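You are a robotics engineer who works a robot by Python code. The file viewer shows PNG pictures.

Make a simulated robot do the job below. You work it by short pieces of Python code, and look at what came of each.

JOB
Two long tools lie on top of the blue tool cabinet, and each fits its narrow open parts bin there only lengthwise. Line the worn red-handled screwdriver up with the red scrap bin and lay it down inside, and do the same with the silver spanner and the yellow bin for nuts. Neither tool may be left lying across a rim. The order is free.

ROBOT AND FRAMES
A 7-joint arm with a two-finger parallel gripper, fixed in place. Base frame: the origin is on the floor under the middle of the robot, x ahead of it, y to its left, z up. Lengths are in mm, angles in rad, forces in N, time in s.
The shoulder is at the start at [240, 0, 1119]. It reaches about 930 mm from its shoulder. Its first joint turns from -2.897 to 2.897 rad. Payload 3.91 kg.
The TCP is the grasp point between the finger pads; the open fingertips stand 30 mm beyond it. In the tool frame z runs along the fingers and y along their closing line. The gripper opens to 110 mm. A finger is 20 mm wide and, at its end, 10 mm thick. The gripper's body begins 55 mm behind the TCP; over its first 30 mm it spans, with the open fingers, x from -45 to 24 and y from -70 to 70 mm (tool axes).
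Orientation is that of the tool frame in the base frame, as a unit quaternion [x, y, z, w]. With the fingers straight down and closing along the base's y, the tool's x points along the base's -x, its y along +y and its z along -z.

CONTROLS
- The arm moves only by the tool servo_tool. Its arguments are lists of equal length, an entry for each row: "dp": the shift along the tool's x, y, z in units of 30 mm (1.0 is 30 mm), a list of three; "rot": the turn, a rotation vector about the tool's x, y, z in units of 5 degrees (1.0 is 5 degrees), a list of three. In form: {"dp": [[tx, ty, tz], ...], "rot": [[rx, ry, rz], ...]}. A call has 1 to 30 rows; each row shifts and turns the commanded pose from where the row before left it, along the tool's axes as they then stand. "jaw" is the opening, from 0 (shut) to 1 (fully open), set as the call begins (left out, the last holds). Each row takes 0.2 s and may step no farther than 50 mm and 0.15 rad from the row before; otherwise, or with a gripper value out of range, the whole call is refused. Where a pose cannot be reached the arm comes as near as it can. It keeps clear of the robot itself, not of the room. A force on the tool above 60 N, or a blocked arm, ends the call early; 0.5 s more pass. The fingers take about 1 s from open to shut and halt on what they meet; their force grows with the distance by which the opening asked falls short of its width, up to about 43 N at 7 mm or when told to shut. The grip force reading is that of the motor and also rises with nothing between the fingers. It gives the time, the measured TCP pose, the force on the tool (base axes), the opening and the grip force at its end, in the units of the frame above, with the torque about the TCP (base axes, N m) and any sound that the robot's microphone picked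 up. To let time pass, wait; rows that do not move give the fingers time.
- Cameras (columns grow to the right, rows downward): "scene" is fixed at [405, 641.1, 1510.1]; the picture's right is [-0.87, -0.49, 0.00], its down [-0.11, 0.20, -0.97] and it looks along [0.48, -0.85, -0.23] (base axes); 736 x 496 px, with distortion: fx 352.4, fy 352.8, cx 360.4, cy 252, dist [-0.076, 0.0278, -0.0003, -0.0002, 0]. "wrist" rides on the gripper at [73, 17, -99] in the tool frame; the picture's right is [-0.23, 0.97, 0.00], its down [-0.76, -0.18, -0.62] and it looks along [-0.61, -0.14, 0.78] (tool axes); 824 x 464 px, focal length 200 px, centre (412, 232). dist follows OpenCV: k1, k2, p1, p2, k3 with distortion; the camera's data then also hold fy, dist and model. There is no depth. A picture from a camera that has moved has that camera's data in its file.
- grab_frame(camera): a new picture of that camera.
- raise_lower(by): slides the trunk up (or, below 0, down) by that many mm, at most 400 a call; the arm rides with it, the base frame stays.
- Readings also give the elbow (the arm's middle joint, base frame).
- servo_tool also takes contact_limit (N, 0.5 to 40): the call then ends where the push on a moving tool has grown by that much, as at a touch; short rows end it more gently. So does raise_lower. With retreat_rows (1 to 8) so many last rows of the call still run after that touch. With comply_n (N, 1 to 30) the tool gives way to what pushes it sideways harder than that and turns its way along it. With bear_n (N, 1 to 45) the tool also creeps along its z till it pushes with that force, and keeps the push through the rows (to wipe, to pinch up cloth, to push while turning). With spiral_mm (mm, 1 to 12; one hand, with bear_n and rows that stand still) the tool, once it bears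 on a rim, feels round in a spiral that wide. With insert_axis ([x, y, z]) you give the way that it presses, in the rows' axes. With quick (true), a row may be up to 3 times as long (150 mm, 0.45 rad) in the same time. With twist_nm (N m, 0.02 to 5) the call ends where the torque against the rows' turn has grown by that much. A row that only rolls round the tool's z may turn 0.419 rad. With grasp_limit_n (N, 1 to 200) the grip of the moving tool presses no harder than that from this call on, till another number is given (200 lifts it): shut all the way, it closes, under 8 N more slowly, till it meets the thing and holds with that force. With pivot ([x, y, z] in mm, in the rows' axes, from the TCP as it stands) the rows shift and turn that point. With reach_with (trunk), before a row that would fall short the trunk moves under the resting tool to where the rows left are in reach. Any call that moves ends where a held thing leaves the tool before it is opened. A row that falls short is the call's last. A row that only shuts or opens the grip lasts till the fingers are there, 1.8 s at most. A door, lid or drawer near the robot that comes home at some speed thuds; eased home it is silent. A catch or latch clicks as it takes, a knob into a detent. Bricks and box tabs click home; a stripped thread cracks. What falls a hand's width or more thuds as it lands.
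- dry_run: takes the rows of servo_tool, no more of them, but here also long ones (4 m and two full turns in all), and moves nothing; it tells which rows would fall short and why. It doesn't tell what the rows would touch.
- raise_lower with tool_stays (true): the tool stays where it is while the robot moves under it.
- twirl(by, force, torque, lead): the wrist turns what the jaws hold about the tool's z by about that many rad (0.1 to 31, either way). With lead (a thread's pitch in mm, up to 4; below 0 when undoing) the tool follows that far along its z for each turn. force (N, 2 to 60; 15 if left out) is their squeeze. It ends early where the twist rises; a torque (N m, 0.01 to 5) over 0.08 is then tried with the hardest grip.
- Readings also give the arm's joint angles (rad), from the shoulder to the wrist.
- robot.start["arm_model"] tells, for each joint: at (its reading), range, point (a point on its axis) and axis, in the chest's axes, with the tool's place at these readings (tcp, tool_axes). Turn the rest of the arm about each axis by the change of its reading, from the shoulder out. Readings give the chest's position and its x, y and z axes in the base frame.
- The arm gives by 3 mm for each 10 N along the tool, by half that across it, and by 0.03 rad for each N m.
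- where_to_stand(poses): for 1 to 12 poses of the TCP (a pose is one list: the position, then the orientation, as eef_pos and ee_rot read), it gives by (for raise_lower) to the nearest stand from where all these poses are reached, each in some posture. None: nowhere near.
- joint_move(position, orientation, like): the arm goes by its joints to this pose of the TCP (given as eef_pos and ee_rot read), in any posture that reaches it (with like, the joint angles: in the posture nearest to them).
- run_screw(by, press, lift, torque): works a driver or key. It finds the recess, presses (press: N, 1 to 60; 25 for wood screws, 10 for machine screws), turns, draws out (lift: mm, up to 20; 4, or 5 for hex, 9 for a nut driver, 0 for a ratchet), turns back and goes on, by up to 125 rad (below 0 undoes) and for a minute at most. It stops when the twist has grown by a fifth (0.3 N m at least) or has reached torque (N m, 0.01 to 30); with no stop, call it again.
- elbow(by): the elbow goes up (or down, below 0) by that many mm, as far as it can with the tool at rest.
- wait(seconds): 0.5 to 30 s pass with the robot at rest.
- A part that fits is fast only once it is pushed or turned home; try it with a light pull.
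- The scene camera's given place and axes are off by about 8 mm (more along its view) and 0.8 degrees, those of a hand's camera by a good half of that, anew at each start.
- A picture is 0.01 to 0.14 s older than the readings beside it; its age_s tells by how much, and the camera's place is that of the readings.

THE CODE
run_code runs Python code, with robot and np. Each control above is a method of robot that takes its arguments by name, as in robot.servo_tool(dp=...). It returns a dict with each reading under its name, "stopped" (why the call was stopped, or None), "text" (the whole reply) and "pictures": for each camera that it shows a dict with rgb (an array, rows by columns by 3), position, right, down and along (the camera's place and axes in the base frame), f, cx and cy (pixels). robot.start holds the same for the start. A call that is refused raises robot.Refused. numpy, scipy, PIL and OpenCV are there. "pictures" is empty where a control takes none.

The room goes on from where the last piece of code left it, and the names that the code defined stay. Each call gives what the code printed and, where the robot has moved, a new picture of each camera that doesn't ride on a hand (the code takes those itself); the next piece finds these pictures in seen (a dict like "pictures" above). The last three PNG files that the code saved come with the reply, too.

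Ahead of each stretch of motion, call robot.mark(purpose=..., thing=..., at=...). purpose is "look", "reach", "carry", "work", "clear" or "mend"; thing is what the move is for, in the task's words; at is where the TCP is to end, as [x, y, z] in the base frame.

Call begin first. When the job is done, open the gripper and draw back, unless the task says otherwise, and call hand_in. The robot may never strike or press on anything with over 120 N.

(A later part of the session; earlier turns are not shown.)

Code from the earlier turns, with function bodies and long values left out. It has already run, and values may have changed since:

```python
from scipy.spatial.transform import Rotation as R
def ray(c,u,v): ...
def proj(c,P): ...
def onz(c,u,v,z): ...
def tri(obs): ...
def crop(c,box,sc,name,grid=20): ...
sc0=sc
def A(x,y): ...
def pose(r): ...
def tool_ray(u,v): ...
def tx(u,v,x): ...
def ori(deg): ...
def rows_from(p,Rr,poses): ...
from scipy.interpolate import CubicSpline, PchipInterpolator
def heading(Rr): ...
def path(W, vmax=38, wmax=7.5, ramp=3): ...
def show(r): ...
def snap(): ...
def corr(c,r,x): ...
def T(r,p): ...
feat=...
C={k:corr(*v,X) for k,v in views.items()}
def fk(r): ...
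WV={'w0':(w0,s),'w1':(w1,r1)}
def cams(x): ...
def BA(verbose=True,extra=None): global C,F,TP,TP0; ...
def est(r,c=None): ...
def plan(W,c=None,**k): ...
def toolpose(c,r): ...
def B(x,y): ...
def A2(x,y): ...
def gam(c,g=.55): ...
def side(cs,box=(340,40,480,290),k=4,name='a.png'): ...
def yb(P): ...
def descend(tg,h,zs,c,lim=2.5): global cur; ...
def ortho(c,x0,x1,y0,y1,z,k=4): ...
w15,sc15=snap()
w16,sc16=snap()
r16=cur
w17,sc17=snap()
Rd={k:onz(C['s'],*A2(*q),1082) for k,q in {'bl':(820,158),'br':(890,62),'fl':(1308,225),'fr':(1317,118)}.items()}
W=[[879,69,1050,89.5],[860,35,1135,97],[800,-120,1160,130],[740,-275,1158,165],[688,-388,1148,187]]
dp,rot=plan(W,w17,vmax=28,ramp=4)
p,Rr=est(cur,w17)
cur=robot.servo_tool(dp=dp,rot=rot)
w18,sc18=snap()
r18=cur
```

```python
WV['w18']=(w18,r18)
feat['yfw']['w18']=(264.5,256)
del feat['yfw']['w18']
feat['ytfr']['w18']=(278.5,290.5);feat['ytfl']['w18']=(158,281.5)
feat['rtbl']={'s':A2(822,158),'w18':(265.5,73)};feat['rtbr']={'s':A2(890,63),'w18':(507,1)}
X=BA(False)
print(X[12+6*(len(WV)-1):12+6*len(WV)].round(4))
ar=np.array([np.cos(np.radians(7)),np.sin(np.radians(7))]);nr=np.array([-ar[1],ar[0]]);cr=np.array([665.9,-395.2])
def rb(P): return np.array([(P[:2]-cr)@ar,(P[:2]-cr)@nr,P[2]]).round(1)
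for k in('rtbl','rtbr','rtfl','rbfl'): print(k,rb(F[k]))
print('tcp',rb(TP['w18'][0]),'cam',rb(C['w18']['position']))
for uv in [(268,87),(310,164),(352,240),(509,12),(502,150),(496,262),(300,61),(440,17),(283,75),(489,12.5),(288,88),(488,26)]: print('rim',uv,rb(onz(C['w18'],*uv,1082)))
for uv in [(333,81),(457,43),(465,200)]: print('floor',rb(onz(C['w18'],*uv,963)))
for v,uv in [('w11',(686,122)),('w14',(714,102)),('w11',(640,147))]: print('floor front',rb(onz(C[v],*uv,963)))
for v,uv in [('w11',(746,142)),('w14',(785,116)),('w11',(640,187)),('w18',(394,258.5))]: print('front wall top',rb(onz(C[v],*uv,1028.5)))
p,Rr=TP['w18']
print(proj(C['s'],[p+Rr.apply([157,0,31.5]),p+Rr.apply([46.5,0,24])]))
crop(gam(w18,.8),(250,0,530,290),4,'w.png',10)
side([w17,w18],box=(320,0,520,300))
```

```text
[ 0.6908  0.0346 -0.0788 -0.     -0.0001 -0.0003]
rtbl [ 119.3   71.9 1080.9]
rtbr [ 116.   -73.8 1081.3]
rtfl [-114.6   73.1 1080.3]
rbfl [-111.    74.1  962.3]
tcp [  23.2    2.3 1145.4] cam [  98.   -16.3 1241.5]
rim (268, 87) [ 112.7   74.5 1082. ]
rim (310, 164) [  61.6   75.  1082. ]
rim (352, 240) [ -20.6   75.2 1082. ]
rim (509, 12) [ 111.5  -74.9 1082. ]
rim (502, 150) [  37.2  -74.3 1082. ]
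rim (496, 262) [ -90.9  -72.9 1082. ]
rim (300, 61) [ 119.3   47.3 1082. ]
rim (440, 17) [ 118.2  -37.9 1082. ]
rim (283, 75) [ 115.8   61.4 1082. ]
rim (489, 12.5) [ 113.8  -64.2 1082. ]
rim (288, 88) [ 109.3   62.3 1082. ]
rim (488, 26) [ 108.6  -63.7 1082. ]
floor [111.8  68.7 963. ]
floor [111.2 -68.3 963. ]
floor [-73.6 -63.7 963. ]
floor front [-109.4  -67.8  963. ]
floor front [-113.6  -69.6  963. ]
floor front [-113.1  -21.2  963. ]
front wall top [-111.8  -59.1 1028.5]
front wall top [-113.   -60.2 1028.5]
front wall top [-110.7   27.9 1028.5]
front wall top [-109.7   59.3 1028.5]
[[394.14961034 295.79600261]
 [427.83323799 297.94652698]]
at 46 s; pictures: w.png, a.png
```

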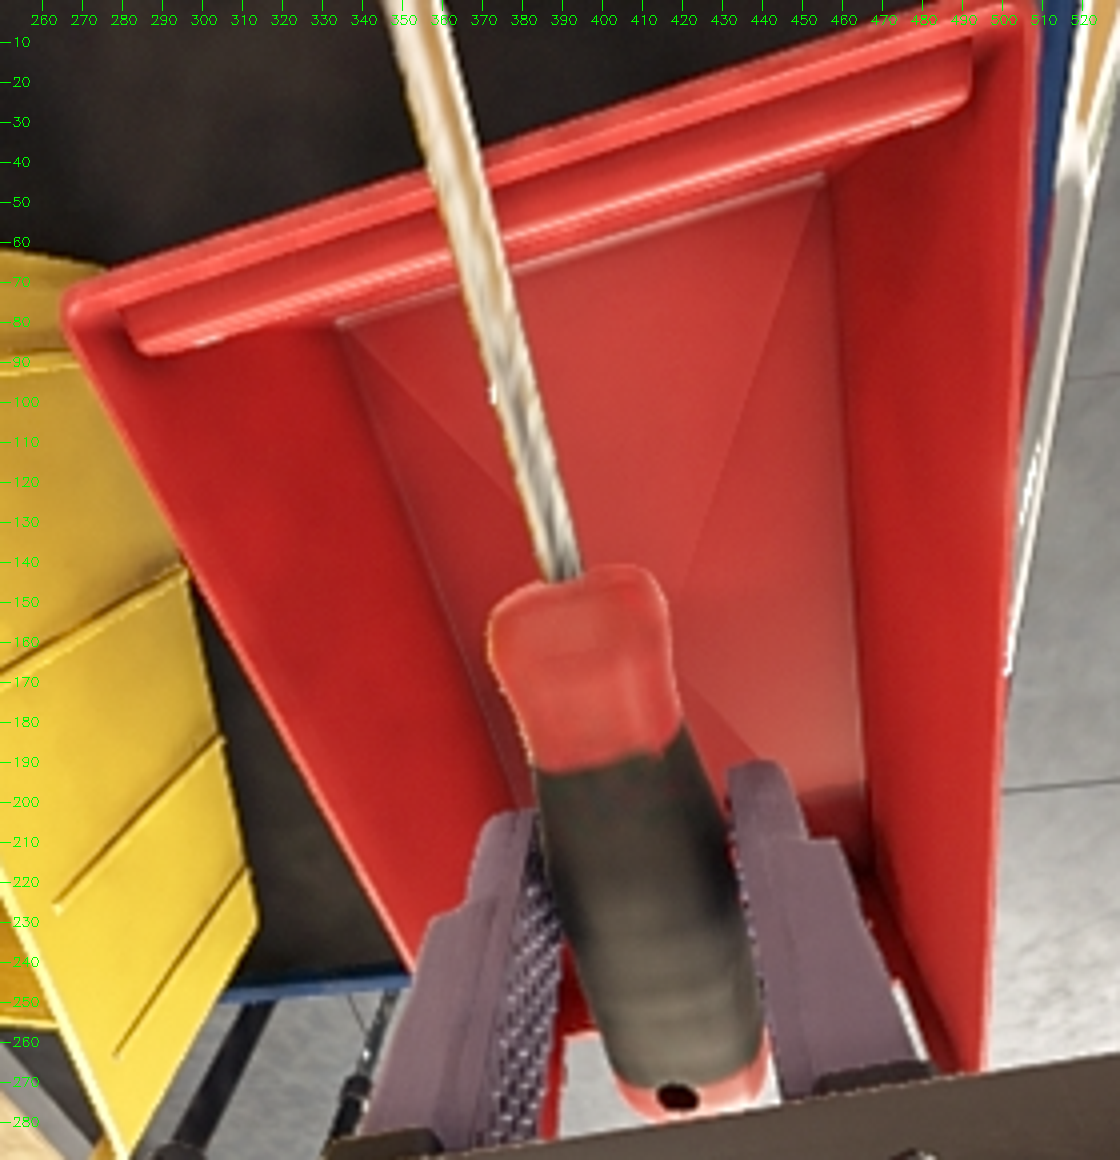

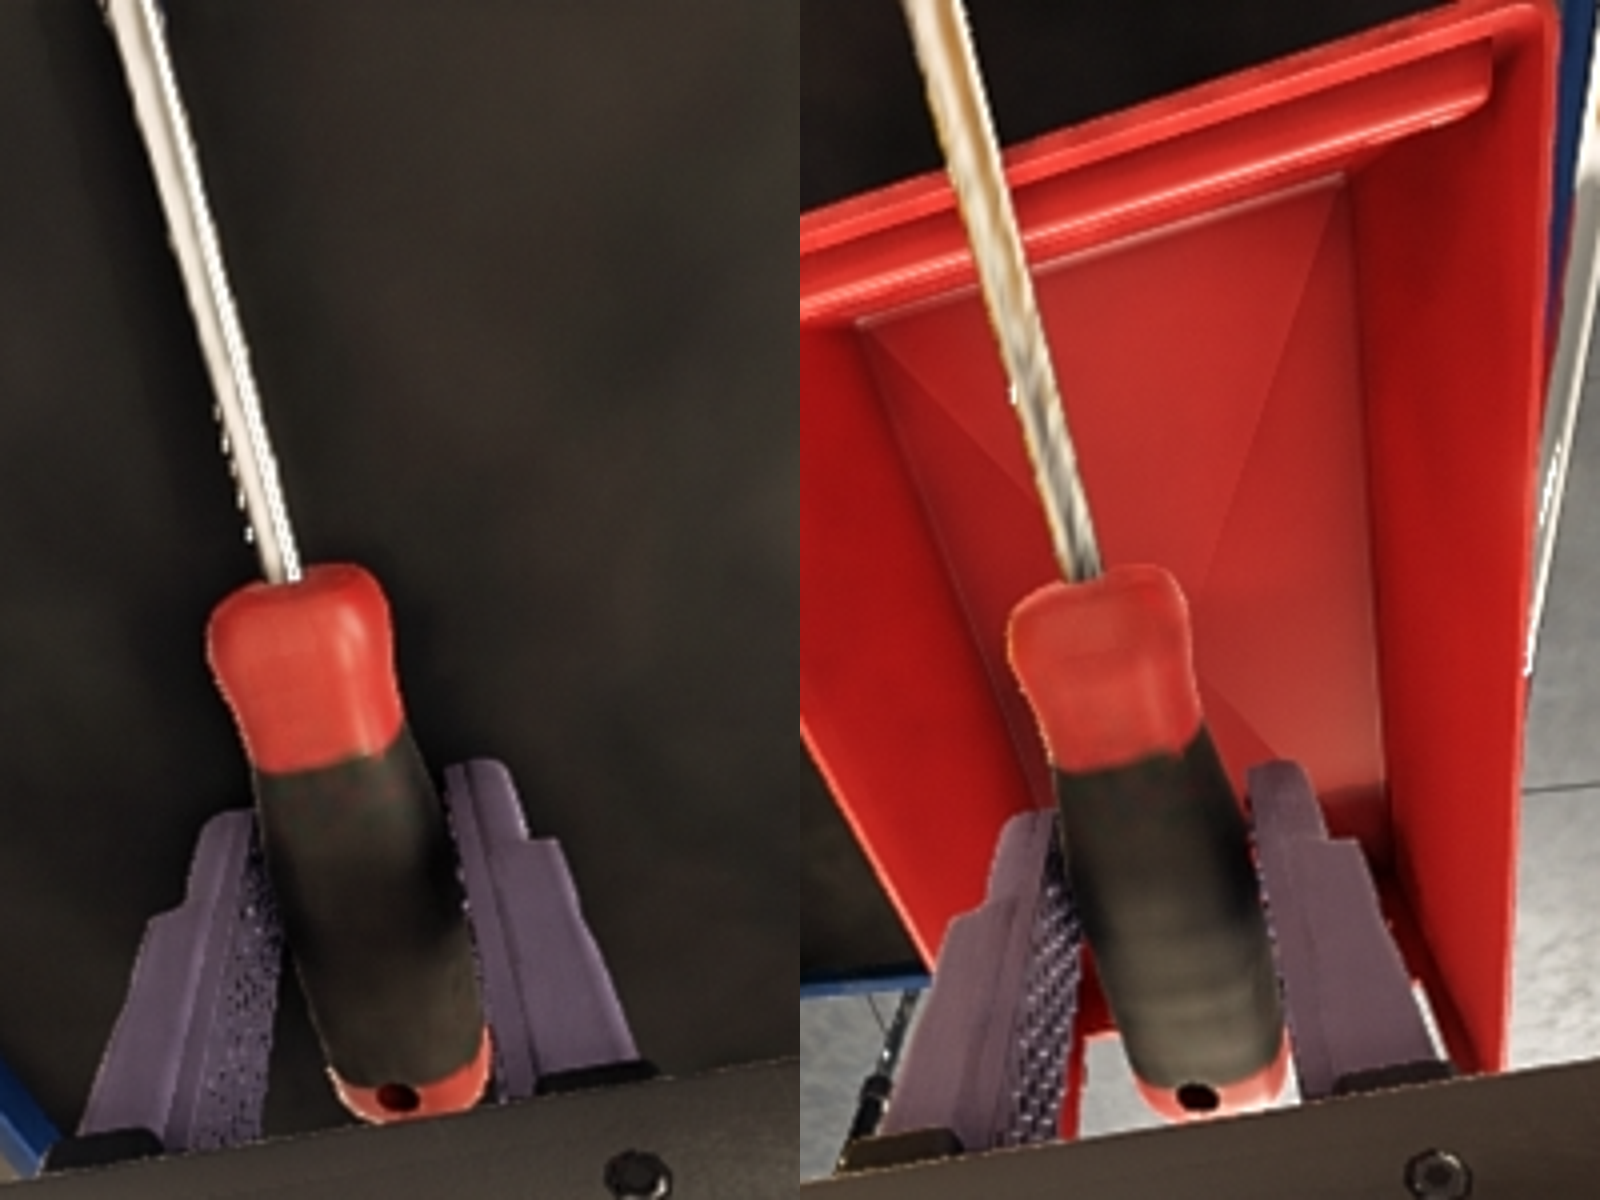

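```python
TIP=np.array([157.5,0,31.5]);BUTT=np.array([-58.5,0,18])
H=186.4
def tippose(al,z,phi,nn=-0.3):
    Rq=ori(H)*R.from_euler('y',-phi,degrees=True)
    return np.r_[cr+ar*al+nr*nn,z]-Rq.apply(TIP),Rq
def path6(P,vmax=22,wmax=4,ramp=3):
    R00=P[0][1];W=np.array([np.r_[p,np.degrees((R00.inv()*Rq).as_rotvec())] for p,Rq in P])
    L=lambda Q:np.maximum(np.linalg.norm(np.diff(Q[:,:3],axis=0),axis=1)/vmax,np.linalg.norm(np.diff(Q[:,3:],axis=0),axis=1)/wmax)
    t=np.r_[0,np.cumsum(L(W))];f=PchipInterpolator(t,W);tt=np.linspace(0,t[-1],2000);ss=np.r_[0,np.cumsum(L(f(tt)))]
    m=1
    while True:
        i=np.arange(m);v=np.minimum(1,np.minimum(i+1,m-i)/(ramp+1))
        if v.sum()>=ss[-1]: break
        m+=1
    Q=f(np.interp(np.cumsum(v)/v.sum()*ss[-1],ss,tt))
    return [(q[:3],R00*R.from_rotvec(np.radians(q[3:]))) for q in Q]
p,Rr=TP['w18']
poses=path6([(p,Rr),tippose(115,1107,4),tippose(99,1085,7.5),tippose(100,1045,10),tippose(107,1005,10)],vmax=18)
for q,Rq in poses: print(rb(q),rb(q+Rq.apply(TIP)),rb(q+Rq.apply(BUTT)))
dp,rot=rows_from(p,Rr,poses+[tippose(108.5,972,10),tippose(108.7,964,0)]);print(robot.dry_run(dp=dp,rot=rot)['text'])
dp,rot=rows_from(p,Rr,poses)
```

```text
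[  18.9    2.2 1146.1] [ 176.3    1.7 1114.2] [ -39.6    2.6 1128.2]
[  10.3    2.1 1147.2] [ 167.6    1.3 1114.9] [ -48.3    2.5 1129.4]
[  -2.7    1.8 1148.4] [ 154.3    0.7 1114.9] [ -61.5    2.3 1131.1]
[ -20.2    1.5 1149.2] [ 136.2    0.1 1112.5] [ -79.2    2.1 1133.2]
[ -37.6    1.3 1149.4] [ 117.5   -0.3 1107.8] [ -97.1    2.  1135.2]
[ -51.7    1.3 1140.8] [ 101.    -0.3 1090.9] [-111.9    1.9 1129.8]
[ -52.2    1.3 1123.6] [  98.5   -0.3 1067.9] [-112.8    1.9 1115. ]
[ -50.     1.3 1106.3] [  99.6   -0.3 1048. ] [-110.7    1.9 1098.7]
[ -47.5    1.3 1089.1] [ 102.1   -0.3 1030.7] [-108.3    1.9 1081.5]
[ -45.2    1.3 1076.2] [ 104.4   -0.3 1017.8] [-106.     1.9 1068.6]
[ -43.5    1.3 1067.6] [ 106.1   -0.3 1009.3] [-104.3    1.9 1060.1]
[ -42.6    1.3 1063.4] [ 107.    -0.3 1005. ] [-103.4    1.9 1055.8]
every row is in reach
at 46 s; pictures: scene
```

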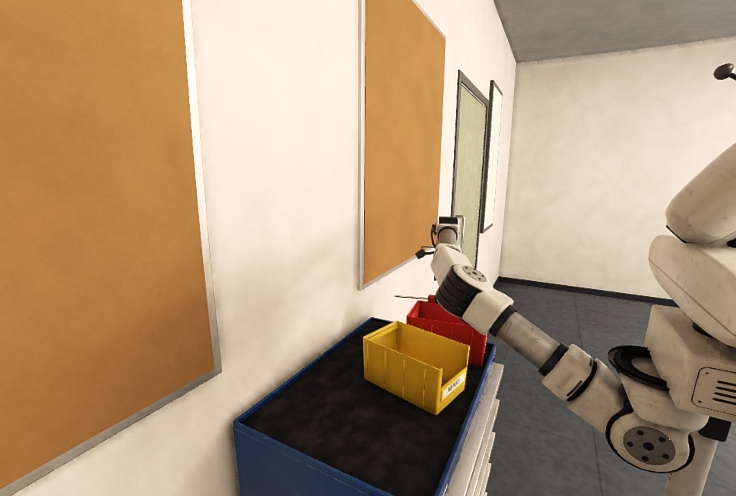

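```python
end=tippose(108.7,964,0)[0]
robot.mark(purpose='carry',thing='red-handled screwdriver',at=[float(v) for v in end])
cur=robot.servo_tool(dp=dp,rot=rot);show(cur)
w19,sc19=snap();r19=cur;p,Rr=est(cur,w19);print(rb(p),rb(p+Rr.apply(TIP)),rb(p+Rr.apply(BUTT)))
crop(gam(w19,.8),(0,0,824,464),2,'w.png',40)
crop(sc19,(380,260,530,400),8,'a.png',10)
```

```text
{'stopped': None, 'clock': 49.2, 'eef_pos': [622.6, -398.0, 1062.6], 'wrist_force': [-0.1, -0.7, -0.4], 'torque': [0.01, 0.04, 0.01], 'opening': 33.0, 'gripper_force': 25.4, 'joint angles': [0.019, 1.899, 1.571, 1.421, 1.073, 1.618, -1.574], 'elbow': [581.0, -38.7, 1236.8]} heading -173.23 z axis [-0.1682 -0.0239 -0.9855]
[ -43.2    2.8 1062.2] [ 106.6    2.1 1004.3] [-104.     3.  1054.5]
at 49 s; pictures: scene, w.png, a.png
```

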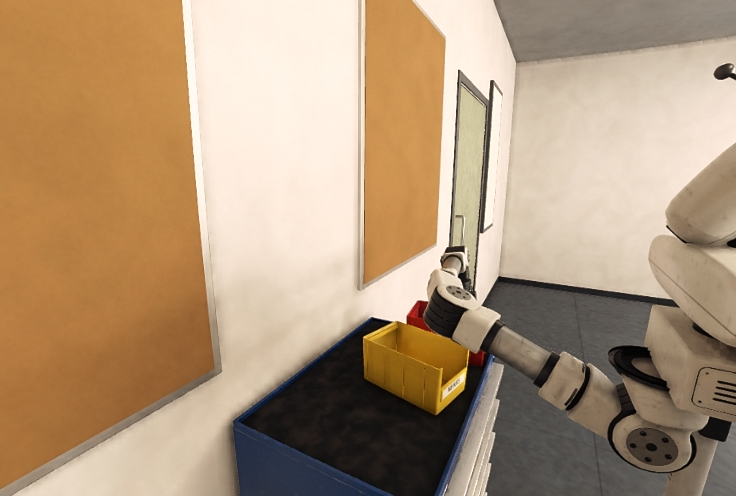

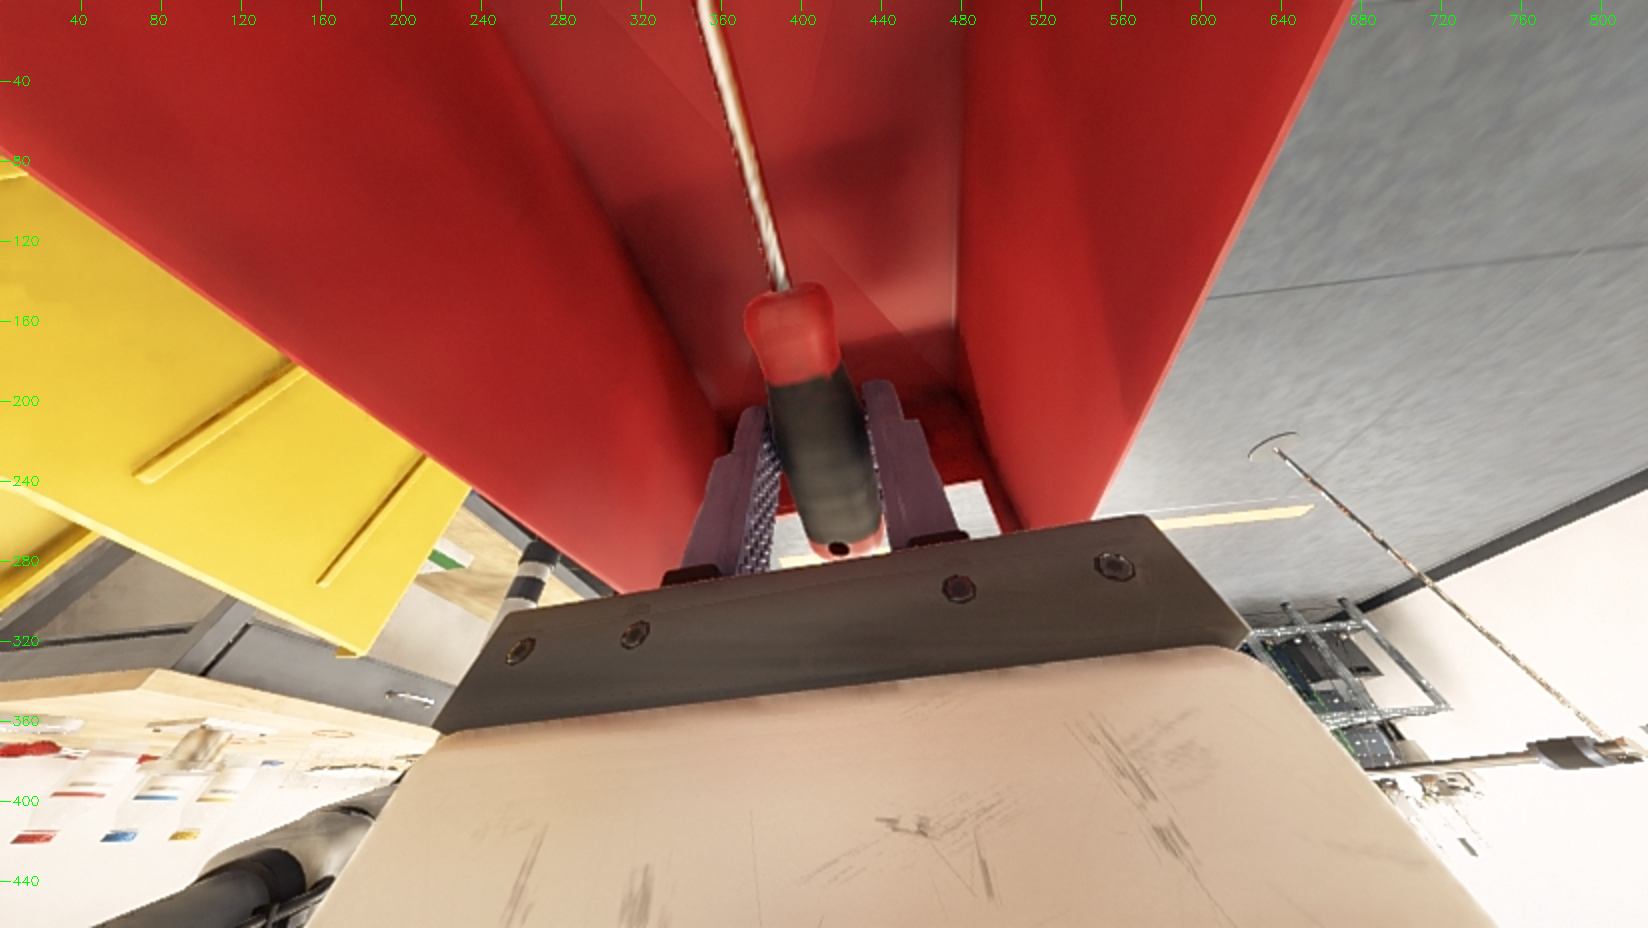

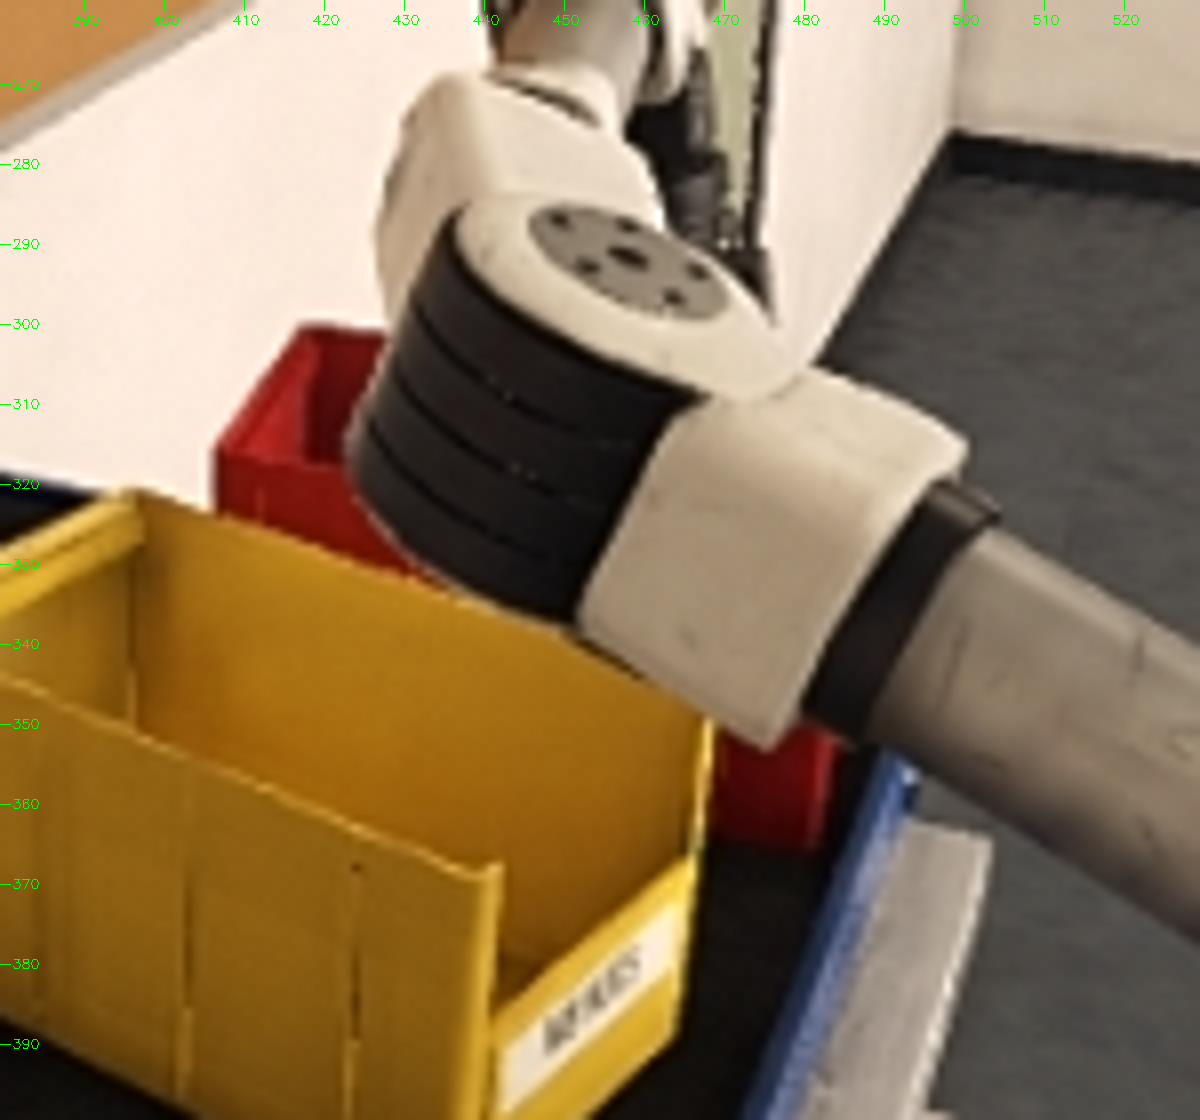

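```python
WV['w19']=(w19,r19)
feat['rfw']={'w11':(746,142.3),'w14':(785,116),'w19':(490.5,240),'w18':(474.7,244.5)}
feat['ytfr']['w19']=(181,327)
X=BA(False)
print('rfw',rb(F['rfw']),[(v,(proj(C[v],F['rfw'])[0]-uv).round(1)) for v,uv in feat['rfw'].items()])
p,Rr=TP['w19'];print(rb(p),rb(p+Rr.apply(TIP)),rb(p+Rr.apply(BUTT)))
for uv in [(392,257),(480,241.5)]: print(rb(onz(C['w19'],*uv,F['rfw'][2])))
for uv in [(0,77),(310,293),(677,0),(548,259)]: print(rb(onz(C['w19'],*uv,1082)))
for uv in [(479,197),(363,216)]: print(rb(onz(C['w19'],*uv,963)))
```

```text
rfw [-113.8  -61.6 1026.4] [('w11', array([ 0.1, -0.1])), ('w14', array([-0.3, -0.3])), ('w19', array([0.1, 0.1])), ('w18', array([-0.1,  0.8]))]
[ -43.     2.9 1062.7] [ 106.8    2.1 1004.7] [-103.7    3.1 1054.9]
[-112.6   36.1 1026.4]
[-113.   -51.6 1026.4]
[  58.    77.4 1082. ]
[ -61.    76.2 1082. ]
[  35.3  -74.4 1082. ]
[ -66.5  -74.4 1082. ]
[-113.3  -68.   963. ]
[-105.2   71.8  963. ]
at 49 s; pictures: none, as the robot has not moved
```

```python
poses=path6([(p,Rr),tippose(108,986,9.8),tippose(108.5,974,8),tippose(108.7,970,3),tippose(108.7,968.5,0)],vmax=4.9,ramp=1)
poses+=[tippose(108.7,z,0) for z in (967,965.8,964.7,963.7,962.7,961.7)]
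dp,rot=rows_from(p,Rr,poses);print(len(dp),robot.dry_run(dp=dp,rot=rot)['text'])
cur=robot.servo_tool(dp=dp,rot=rot,contact_limit=2.5);show(cur)
w20,sc20=snap();r20=cur;p,Rr=est(cur,w20);print(rb(p),rb(p+Rr.apply(TIP)),rb(p+Rr.apply(BUTT)))
crop(gam(w20,.8),(0,0,824,464),2,'w.png',40)
```

```text
20 every row is in reach
{'stopped': "stopped in row 19: the force on the tool changed by as much as was asked; the commanded pose now lies on the row's line, as far along as the tool got", 'clock': 53.4, 'eef_pos': [617.2, -401.3, 998.2], 'wrist_force': [-0.4, -0.7, -0.9], 'torque': [-0.02, 0.03, -0.06], 'opening': 33.0, 'gripper_force': 25.0, 'joint angles': [0.019, 1.888, 1.674, 1.581, 1.253, 1.468, -1.676], 'elbow': [583.4, -43.8, 1225.5]} heading -173.93 z axis [-0.0001  0.002  -1.    ]
[-48.9   0.  997.8] [108.6  -2.2 966.4] [-107.4    0.8  979.8]
at 53 s; pictures: scene, w.png
```

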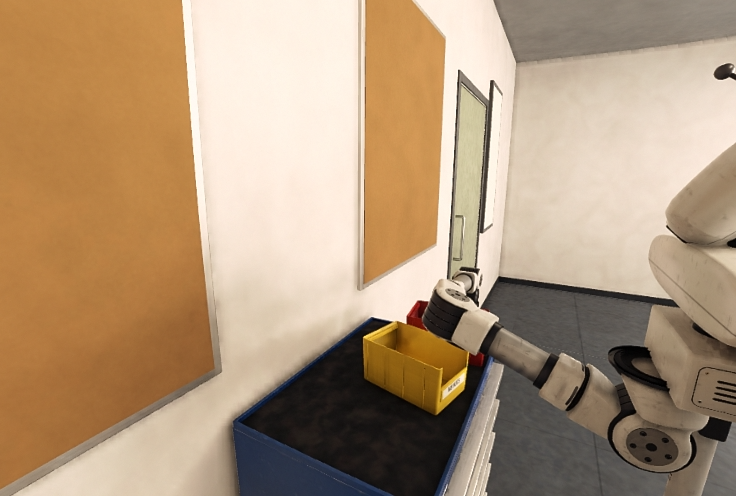

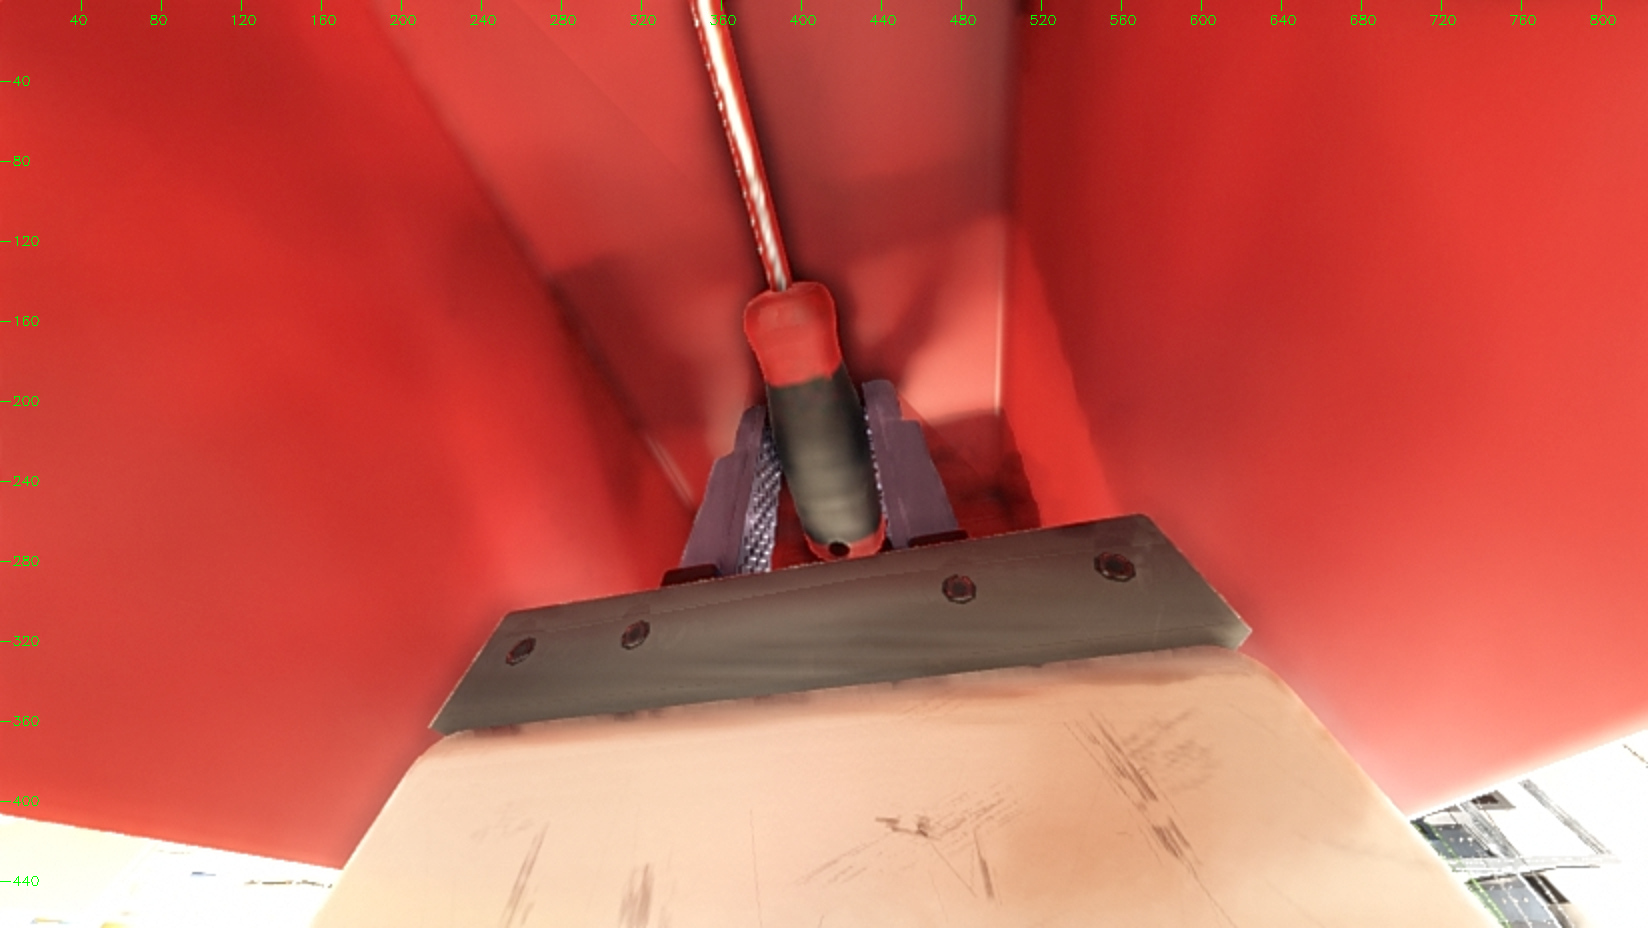

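```python
e=p[:2]+ar*40
robot.mark(purpose='clear',thing='red-handled screwdriver',at=[float(e[0]),float(e[1]),1195])
cur=robot.servo_tool(dp=[[0,0,0]],rot=[[0,0,0]],jaw=0.66);show(cur)
assert cur['opening']>60
dp,rot=plan([[*(p[:2]+ar*2),1060,186.2],[*(p[:2]+ar*16),1130,186.2],[*e,1195,186.2]],w20,vmax=30,ramp=3)
t=robot.dry_run(dp=dp,rot=rot)['text'];print(t);assert t.startswith('every')
cur=robot.servo_tool(dp=dp,rot=rot);show(cur);print(cur['text'])
w21,sc21=snap();r21=cur
crop(gam(w21,.85),(0,0,824,464),2,'w.png',40)
side([sc0,sc21],box=(340,280,520,430),k=5)
```

```text
{'stopped': None, 'clock': 54.4, 'eef_pos': [617.2, -401.3, 998.2], 'wrist_force': [-0.5, -0.5, 0.0], 'torque': [0.0, -0.03, 0.02], 'opening': 72.7, 'gripper_force': 0.2, 'joint angles': [0.019, 1.888, 1.674, 1.581, 1.253, 1.468, -1.676], 'elbow': [583.4, -43.8, 1225.5]} heading -173.93 z axis [-0.0001  0.002  -1.    ]
every row is in reach
{'stopped': None, 'clock': 56.9, 'eef_pos': [655.9, -395.6, 1196.4], 'wrist_force': [0.0, -1.2, -0.9], 'torque': [-0.01, 0.01, -0.01], 'opening': 72.7, 'gripper_force': 0.0, 'joint angles': [0.103, 2.063, 1.477, 1.168, 1.141, 1.834, -1.459], 'elbow': [549.7, -65.5, 1293.6]} heading -173.93 z axis [-0.0001  0.002  -1.    ]
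clock: 56.9
eef_pos: [655.9, -395.6, 1196.4]
ee_rot: [0.999, 0.053, 0.0, -0.001]
wrist_force: [0.0, -1.2, -0.9]
torque: [-0.01, 0.01, -0.01]
opening: 72.7
gripper_force: 0.0
joint angles: [0.103, 2.063, 1.477, 1.168, 1.141, 1.834, -1.459]
elbow: [549.7, -65.5, 1293.6]
joints allow a turn about the tool's z of: [4.538, -1.571]
trunk travel left (down, up): [-634.0, 48.0]
chest position: [140.0, 0.2, 1119.4]
chest axes: [[1.0, 0.0, 0.0], [0.0, 1.0, 0.0], [0.0, 0.0, 1.0]]
at 57 s; pictures: scene, w.png, a.png
```

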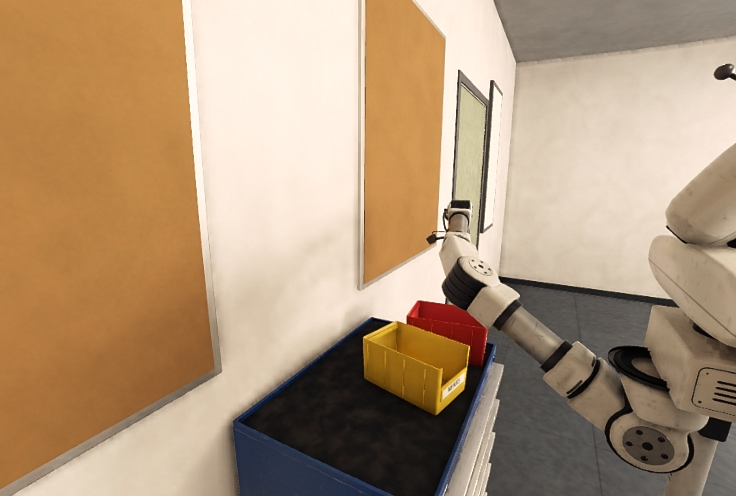

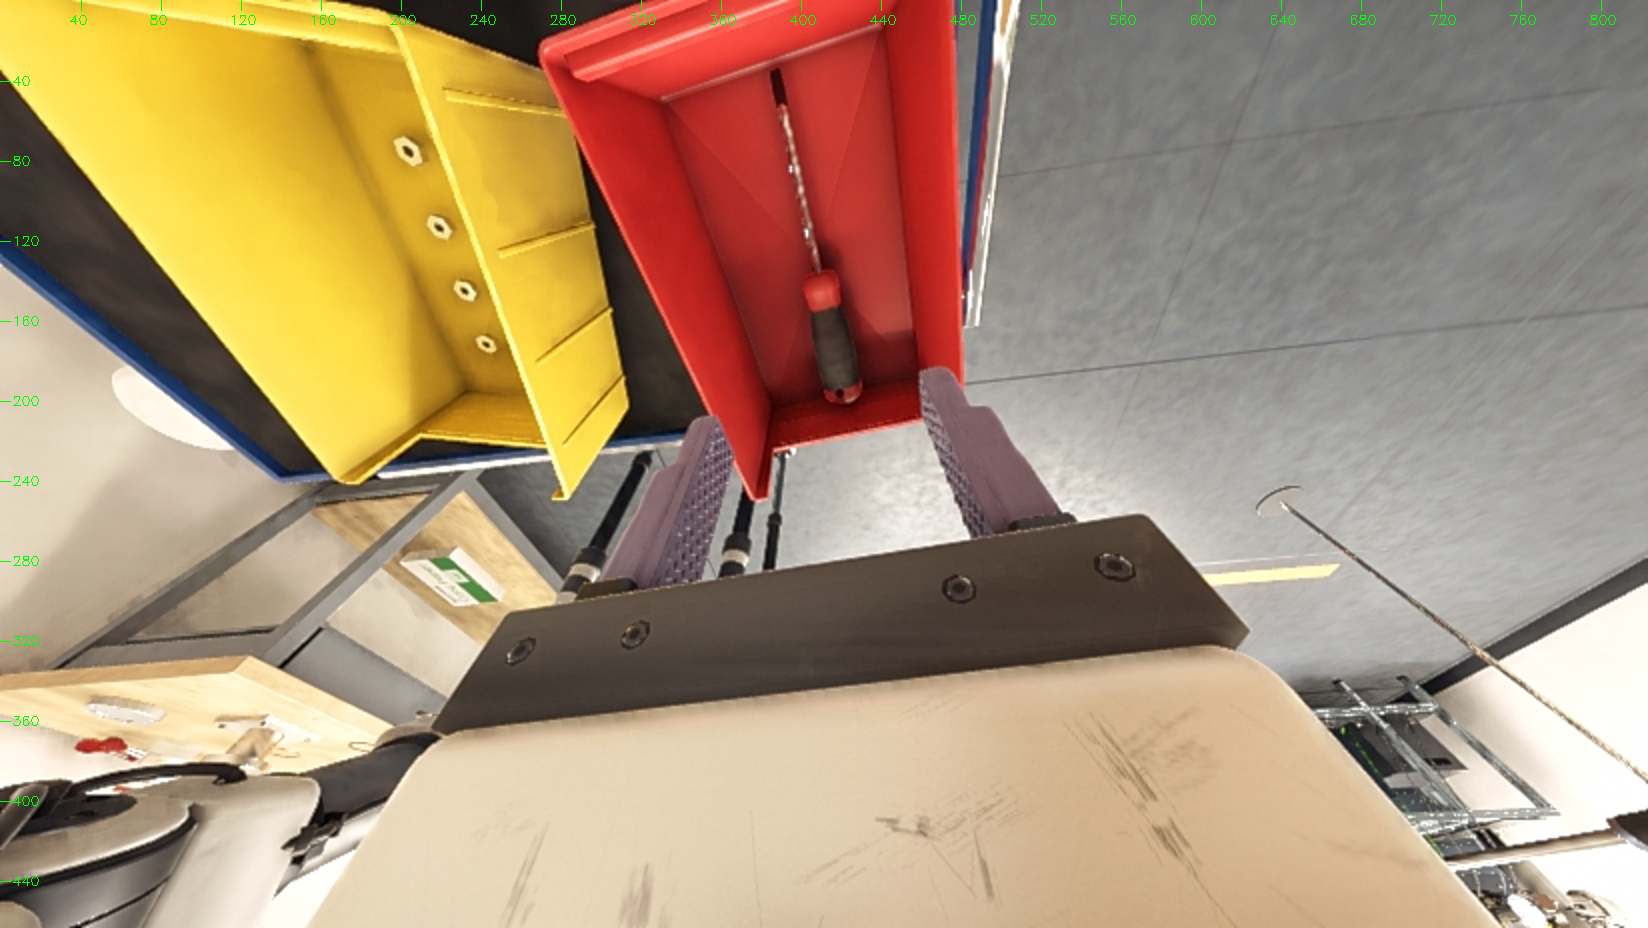

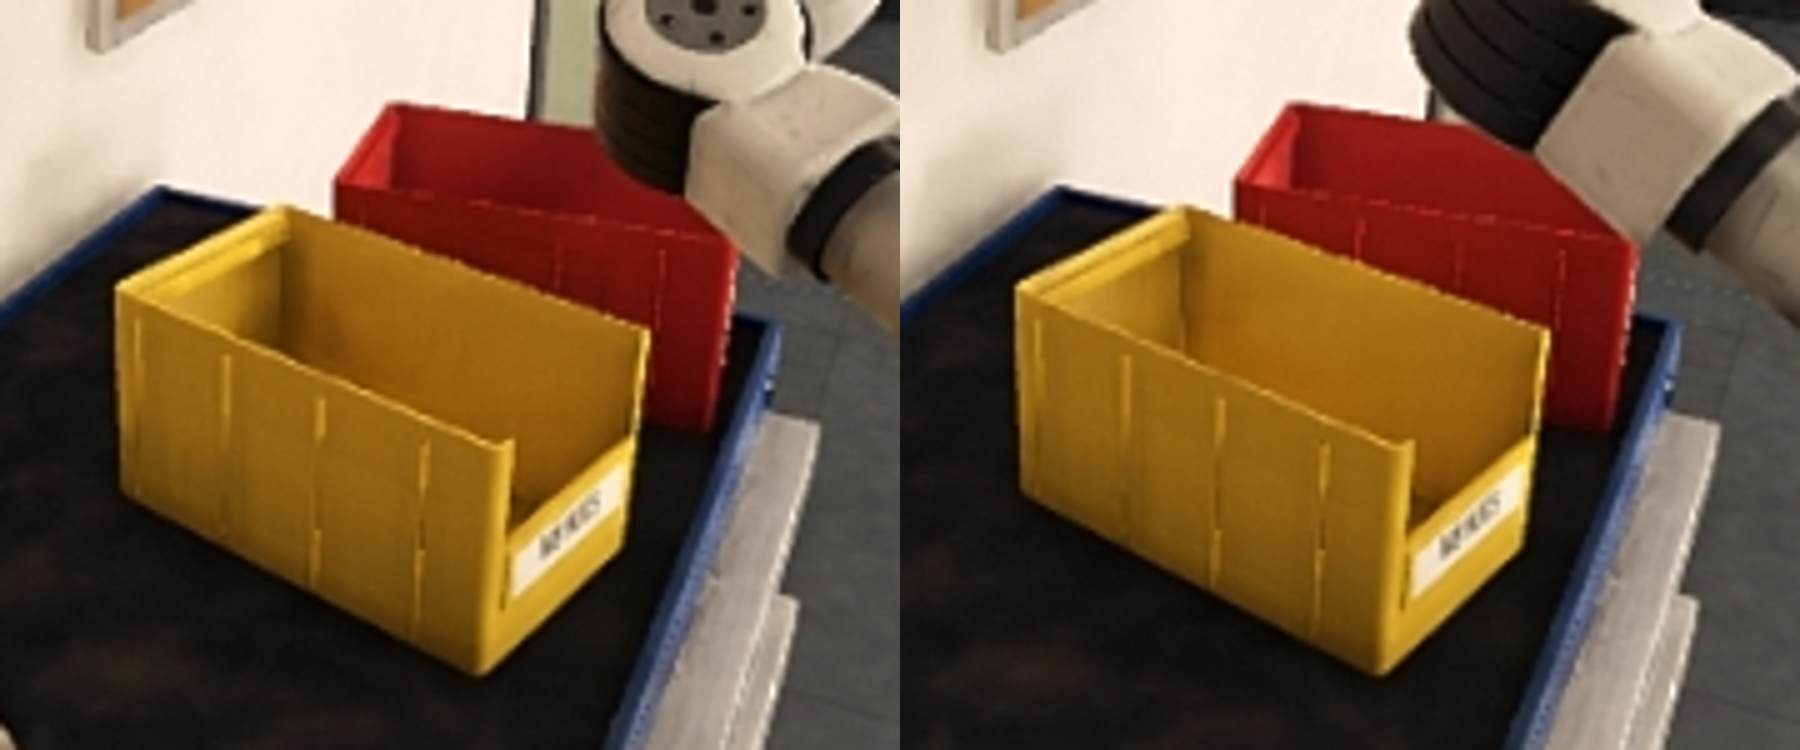

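Request:
hand_in()

```text
Handed in.
```

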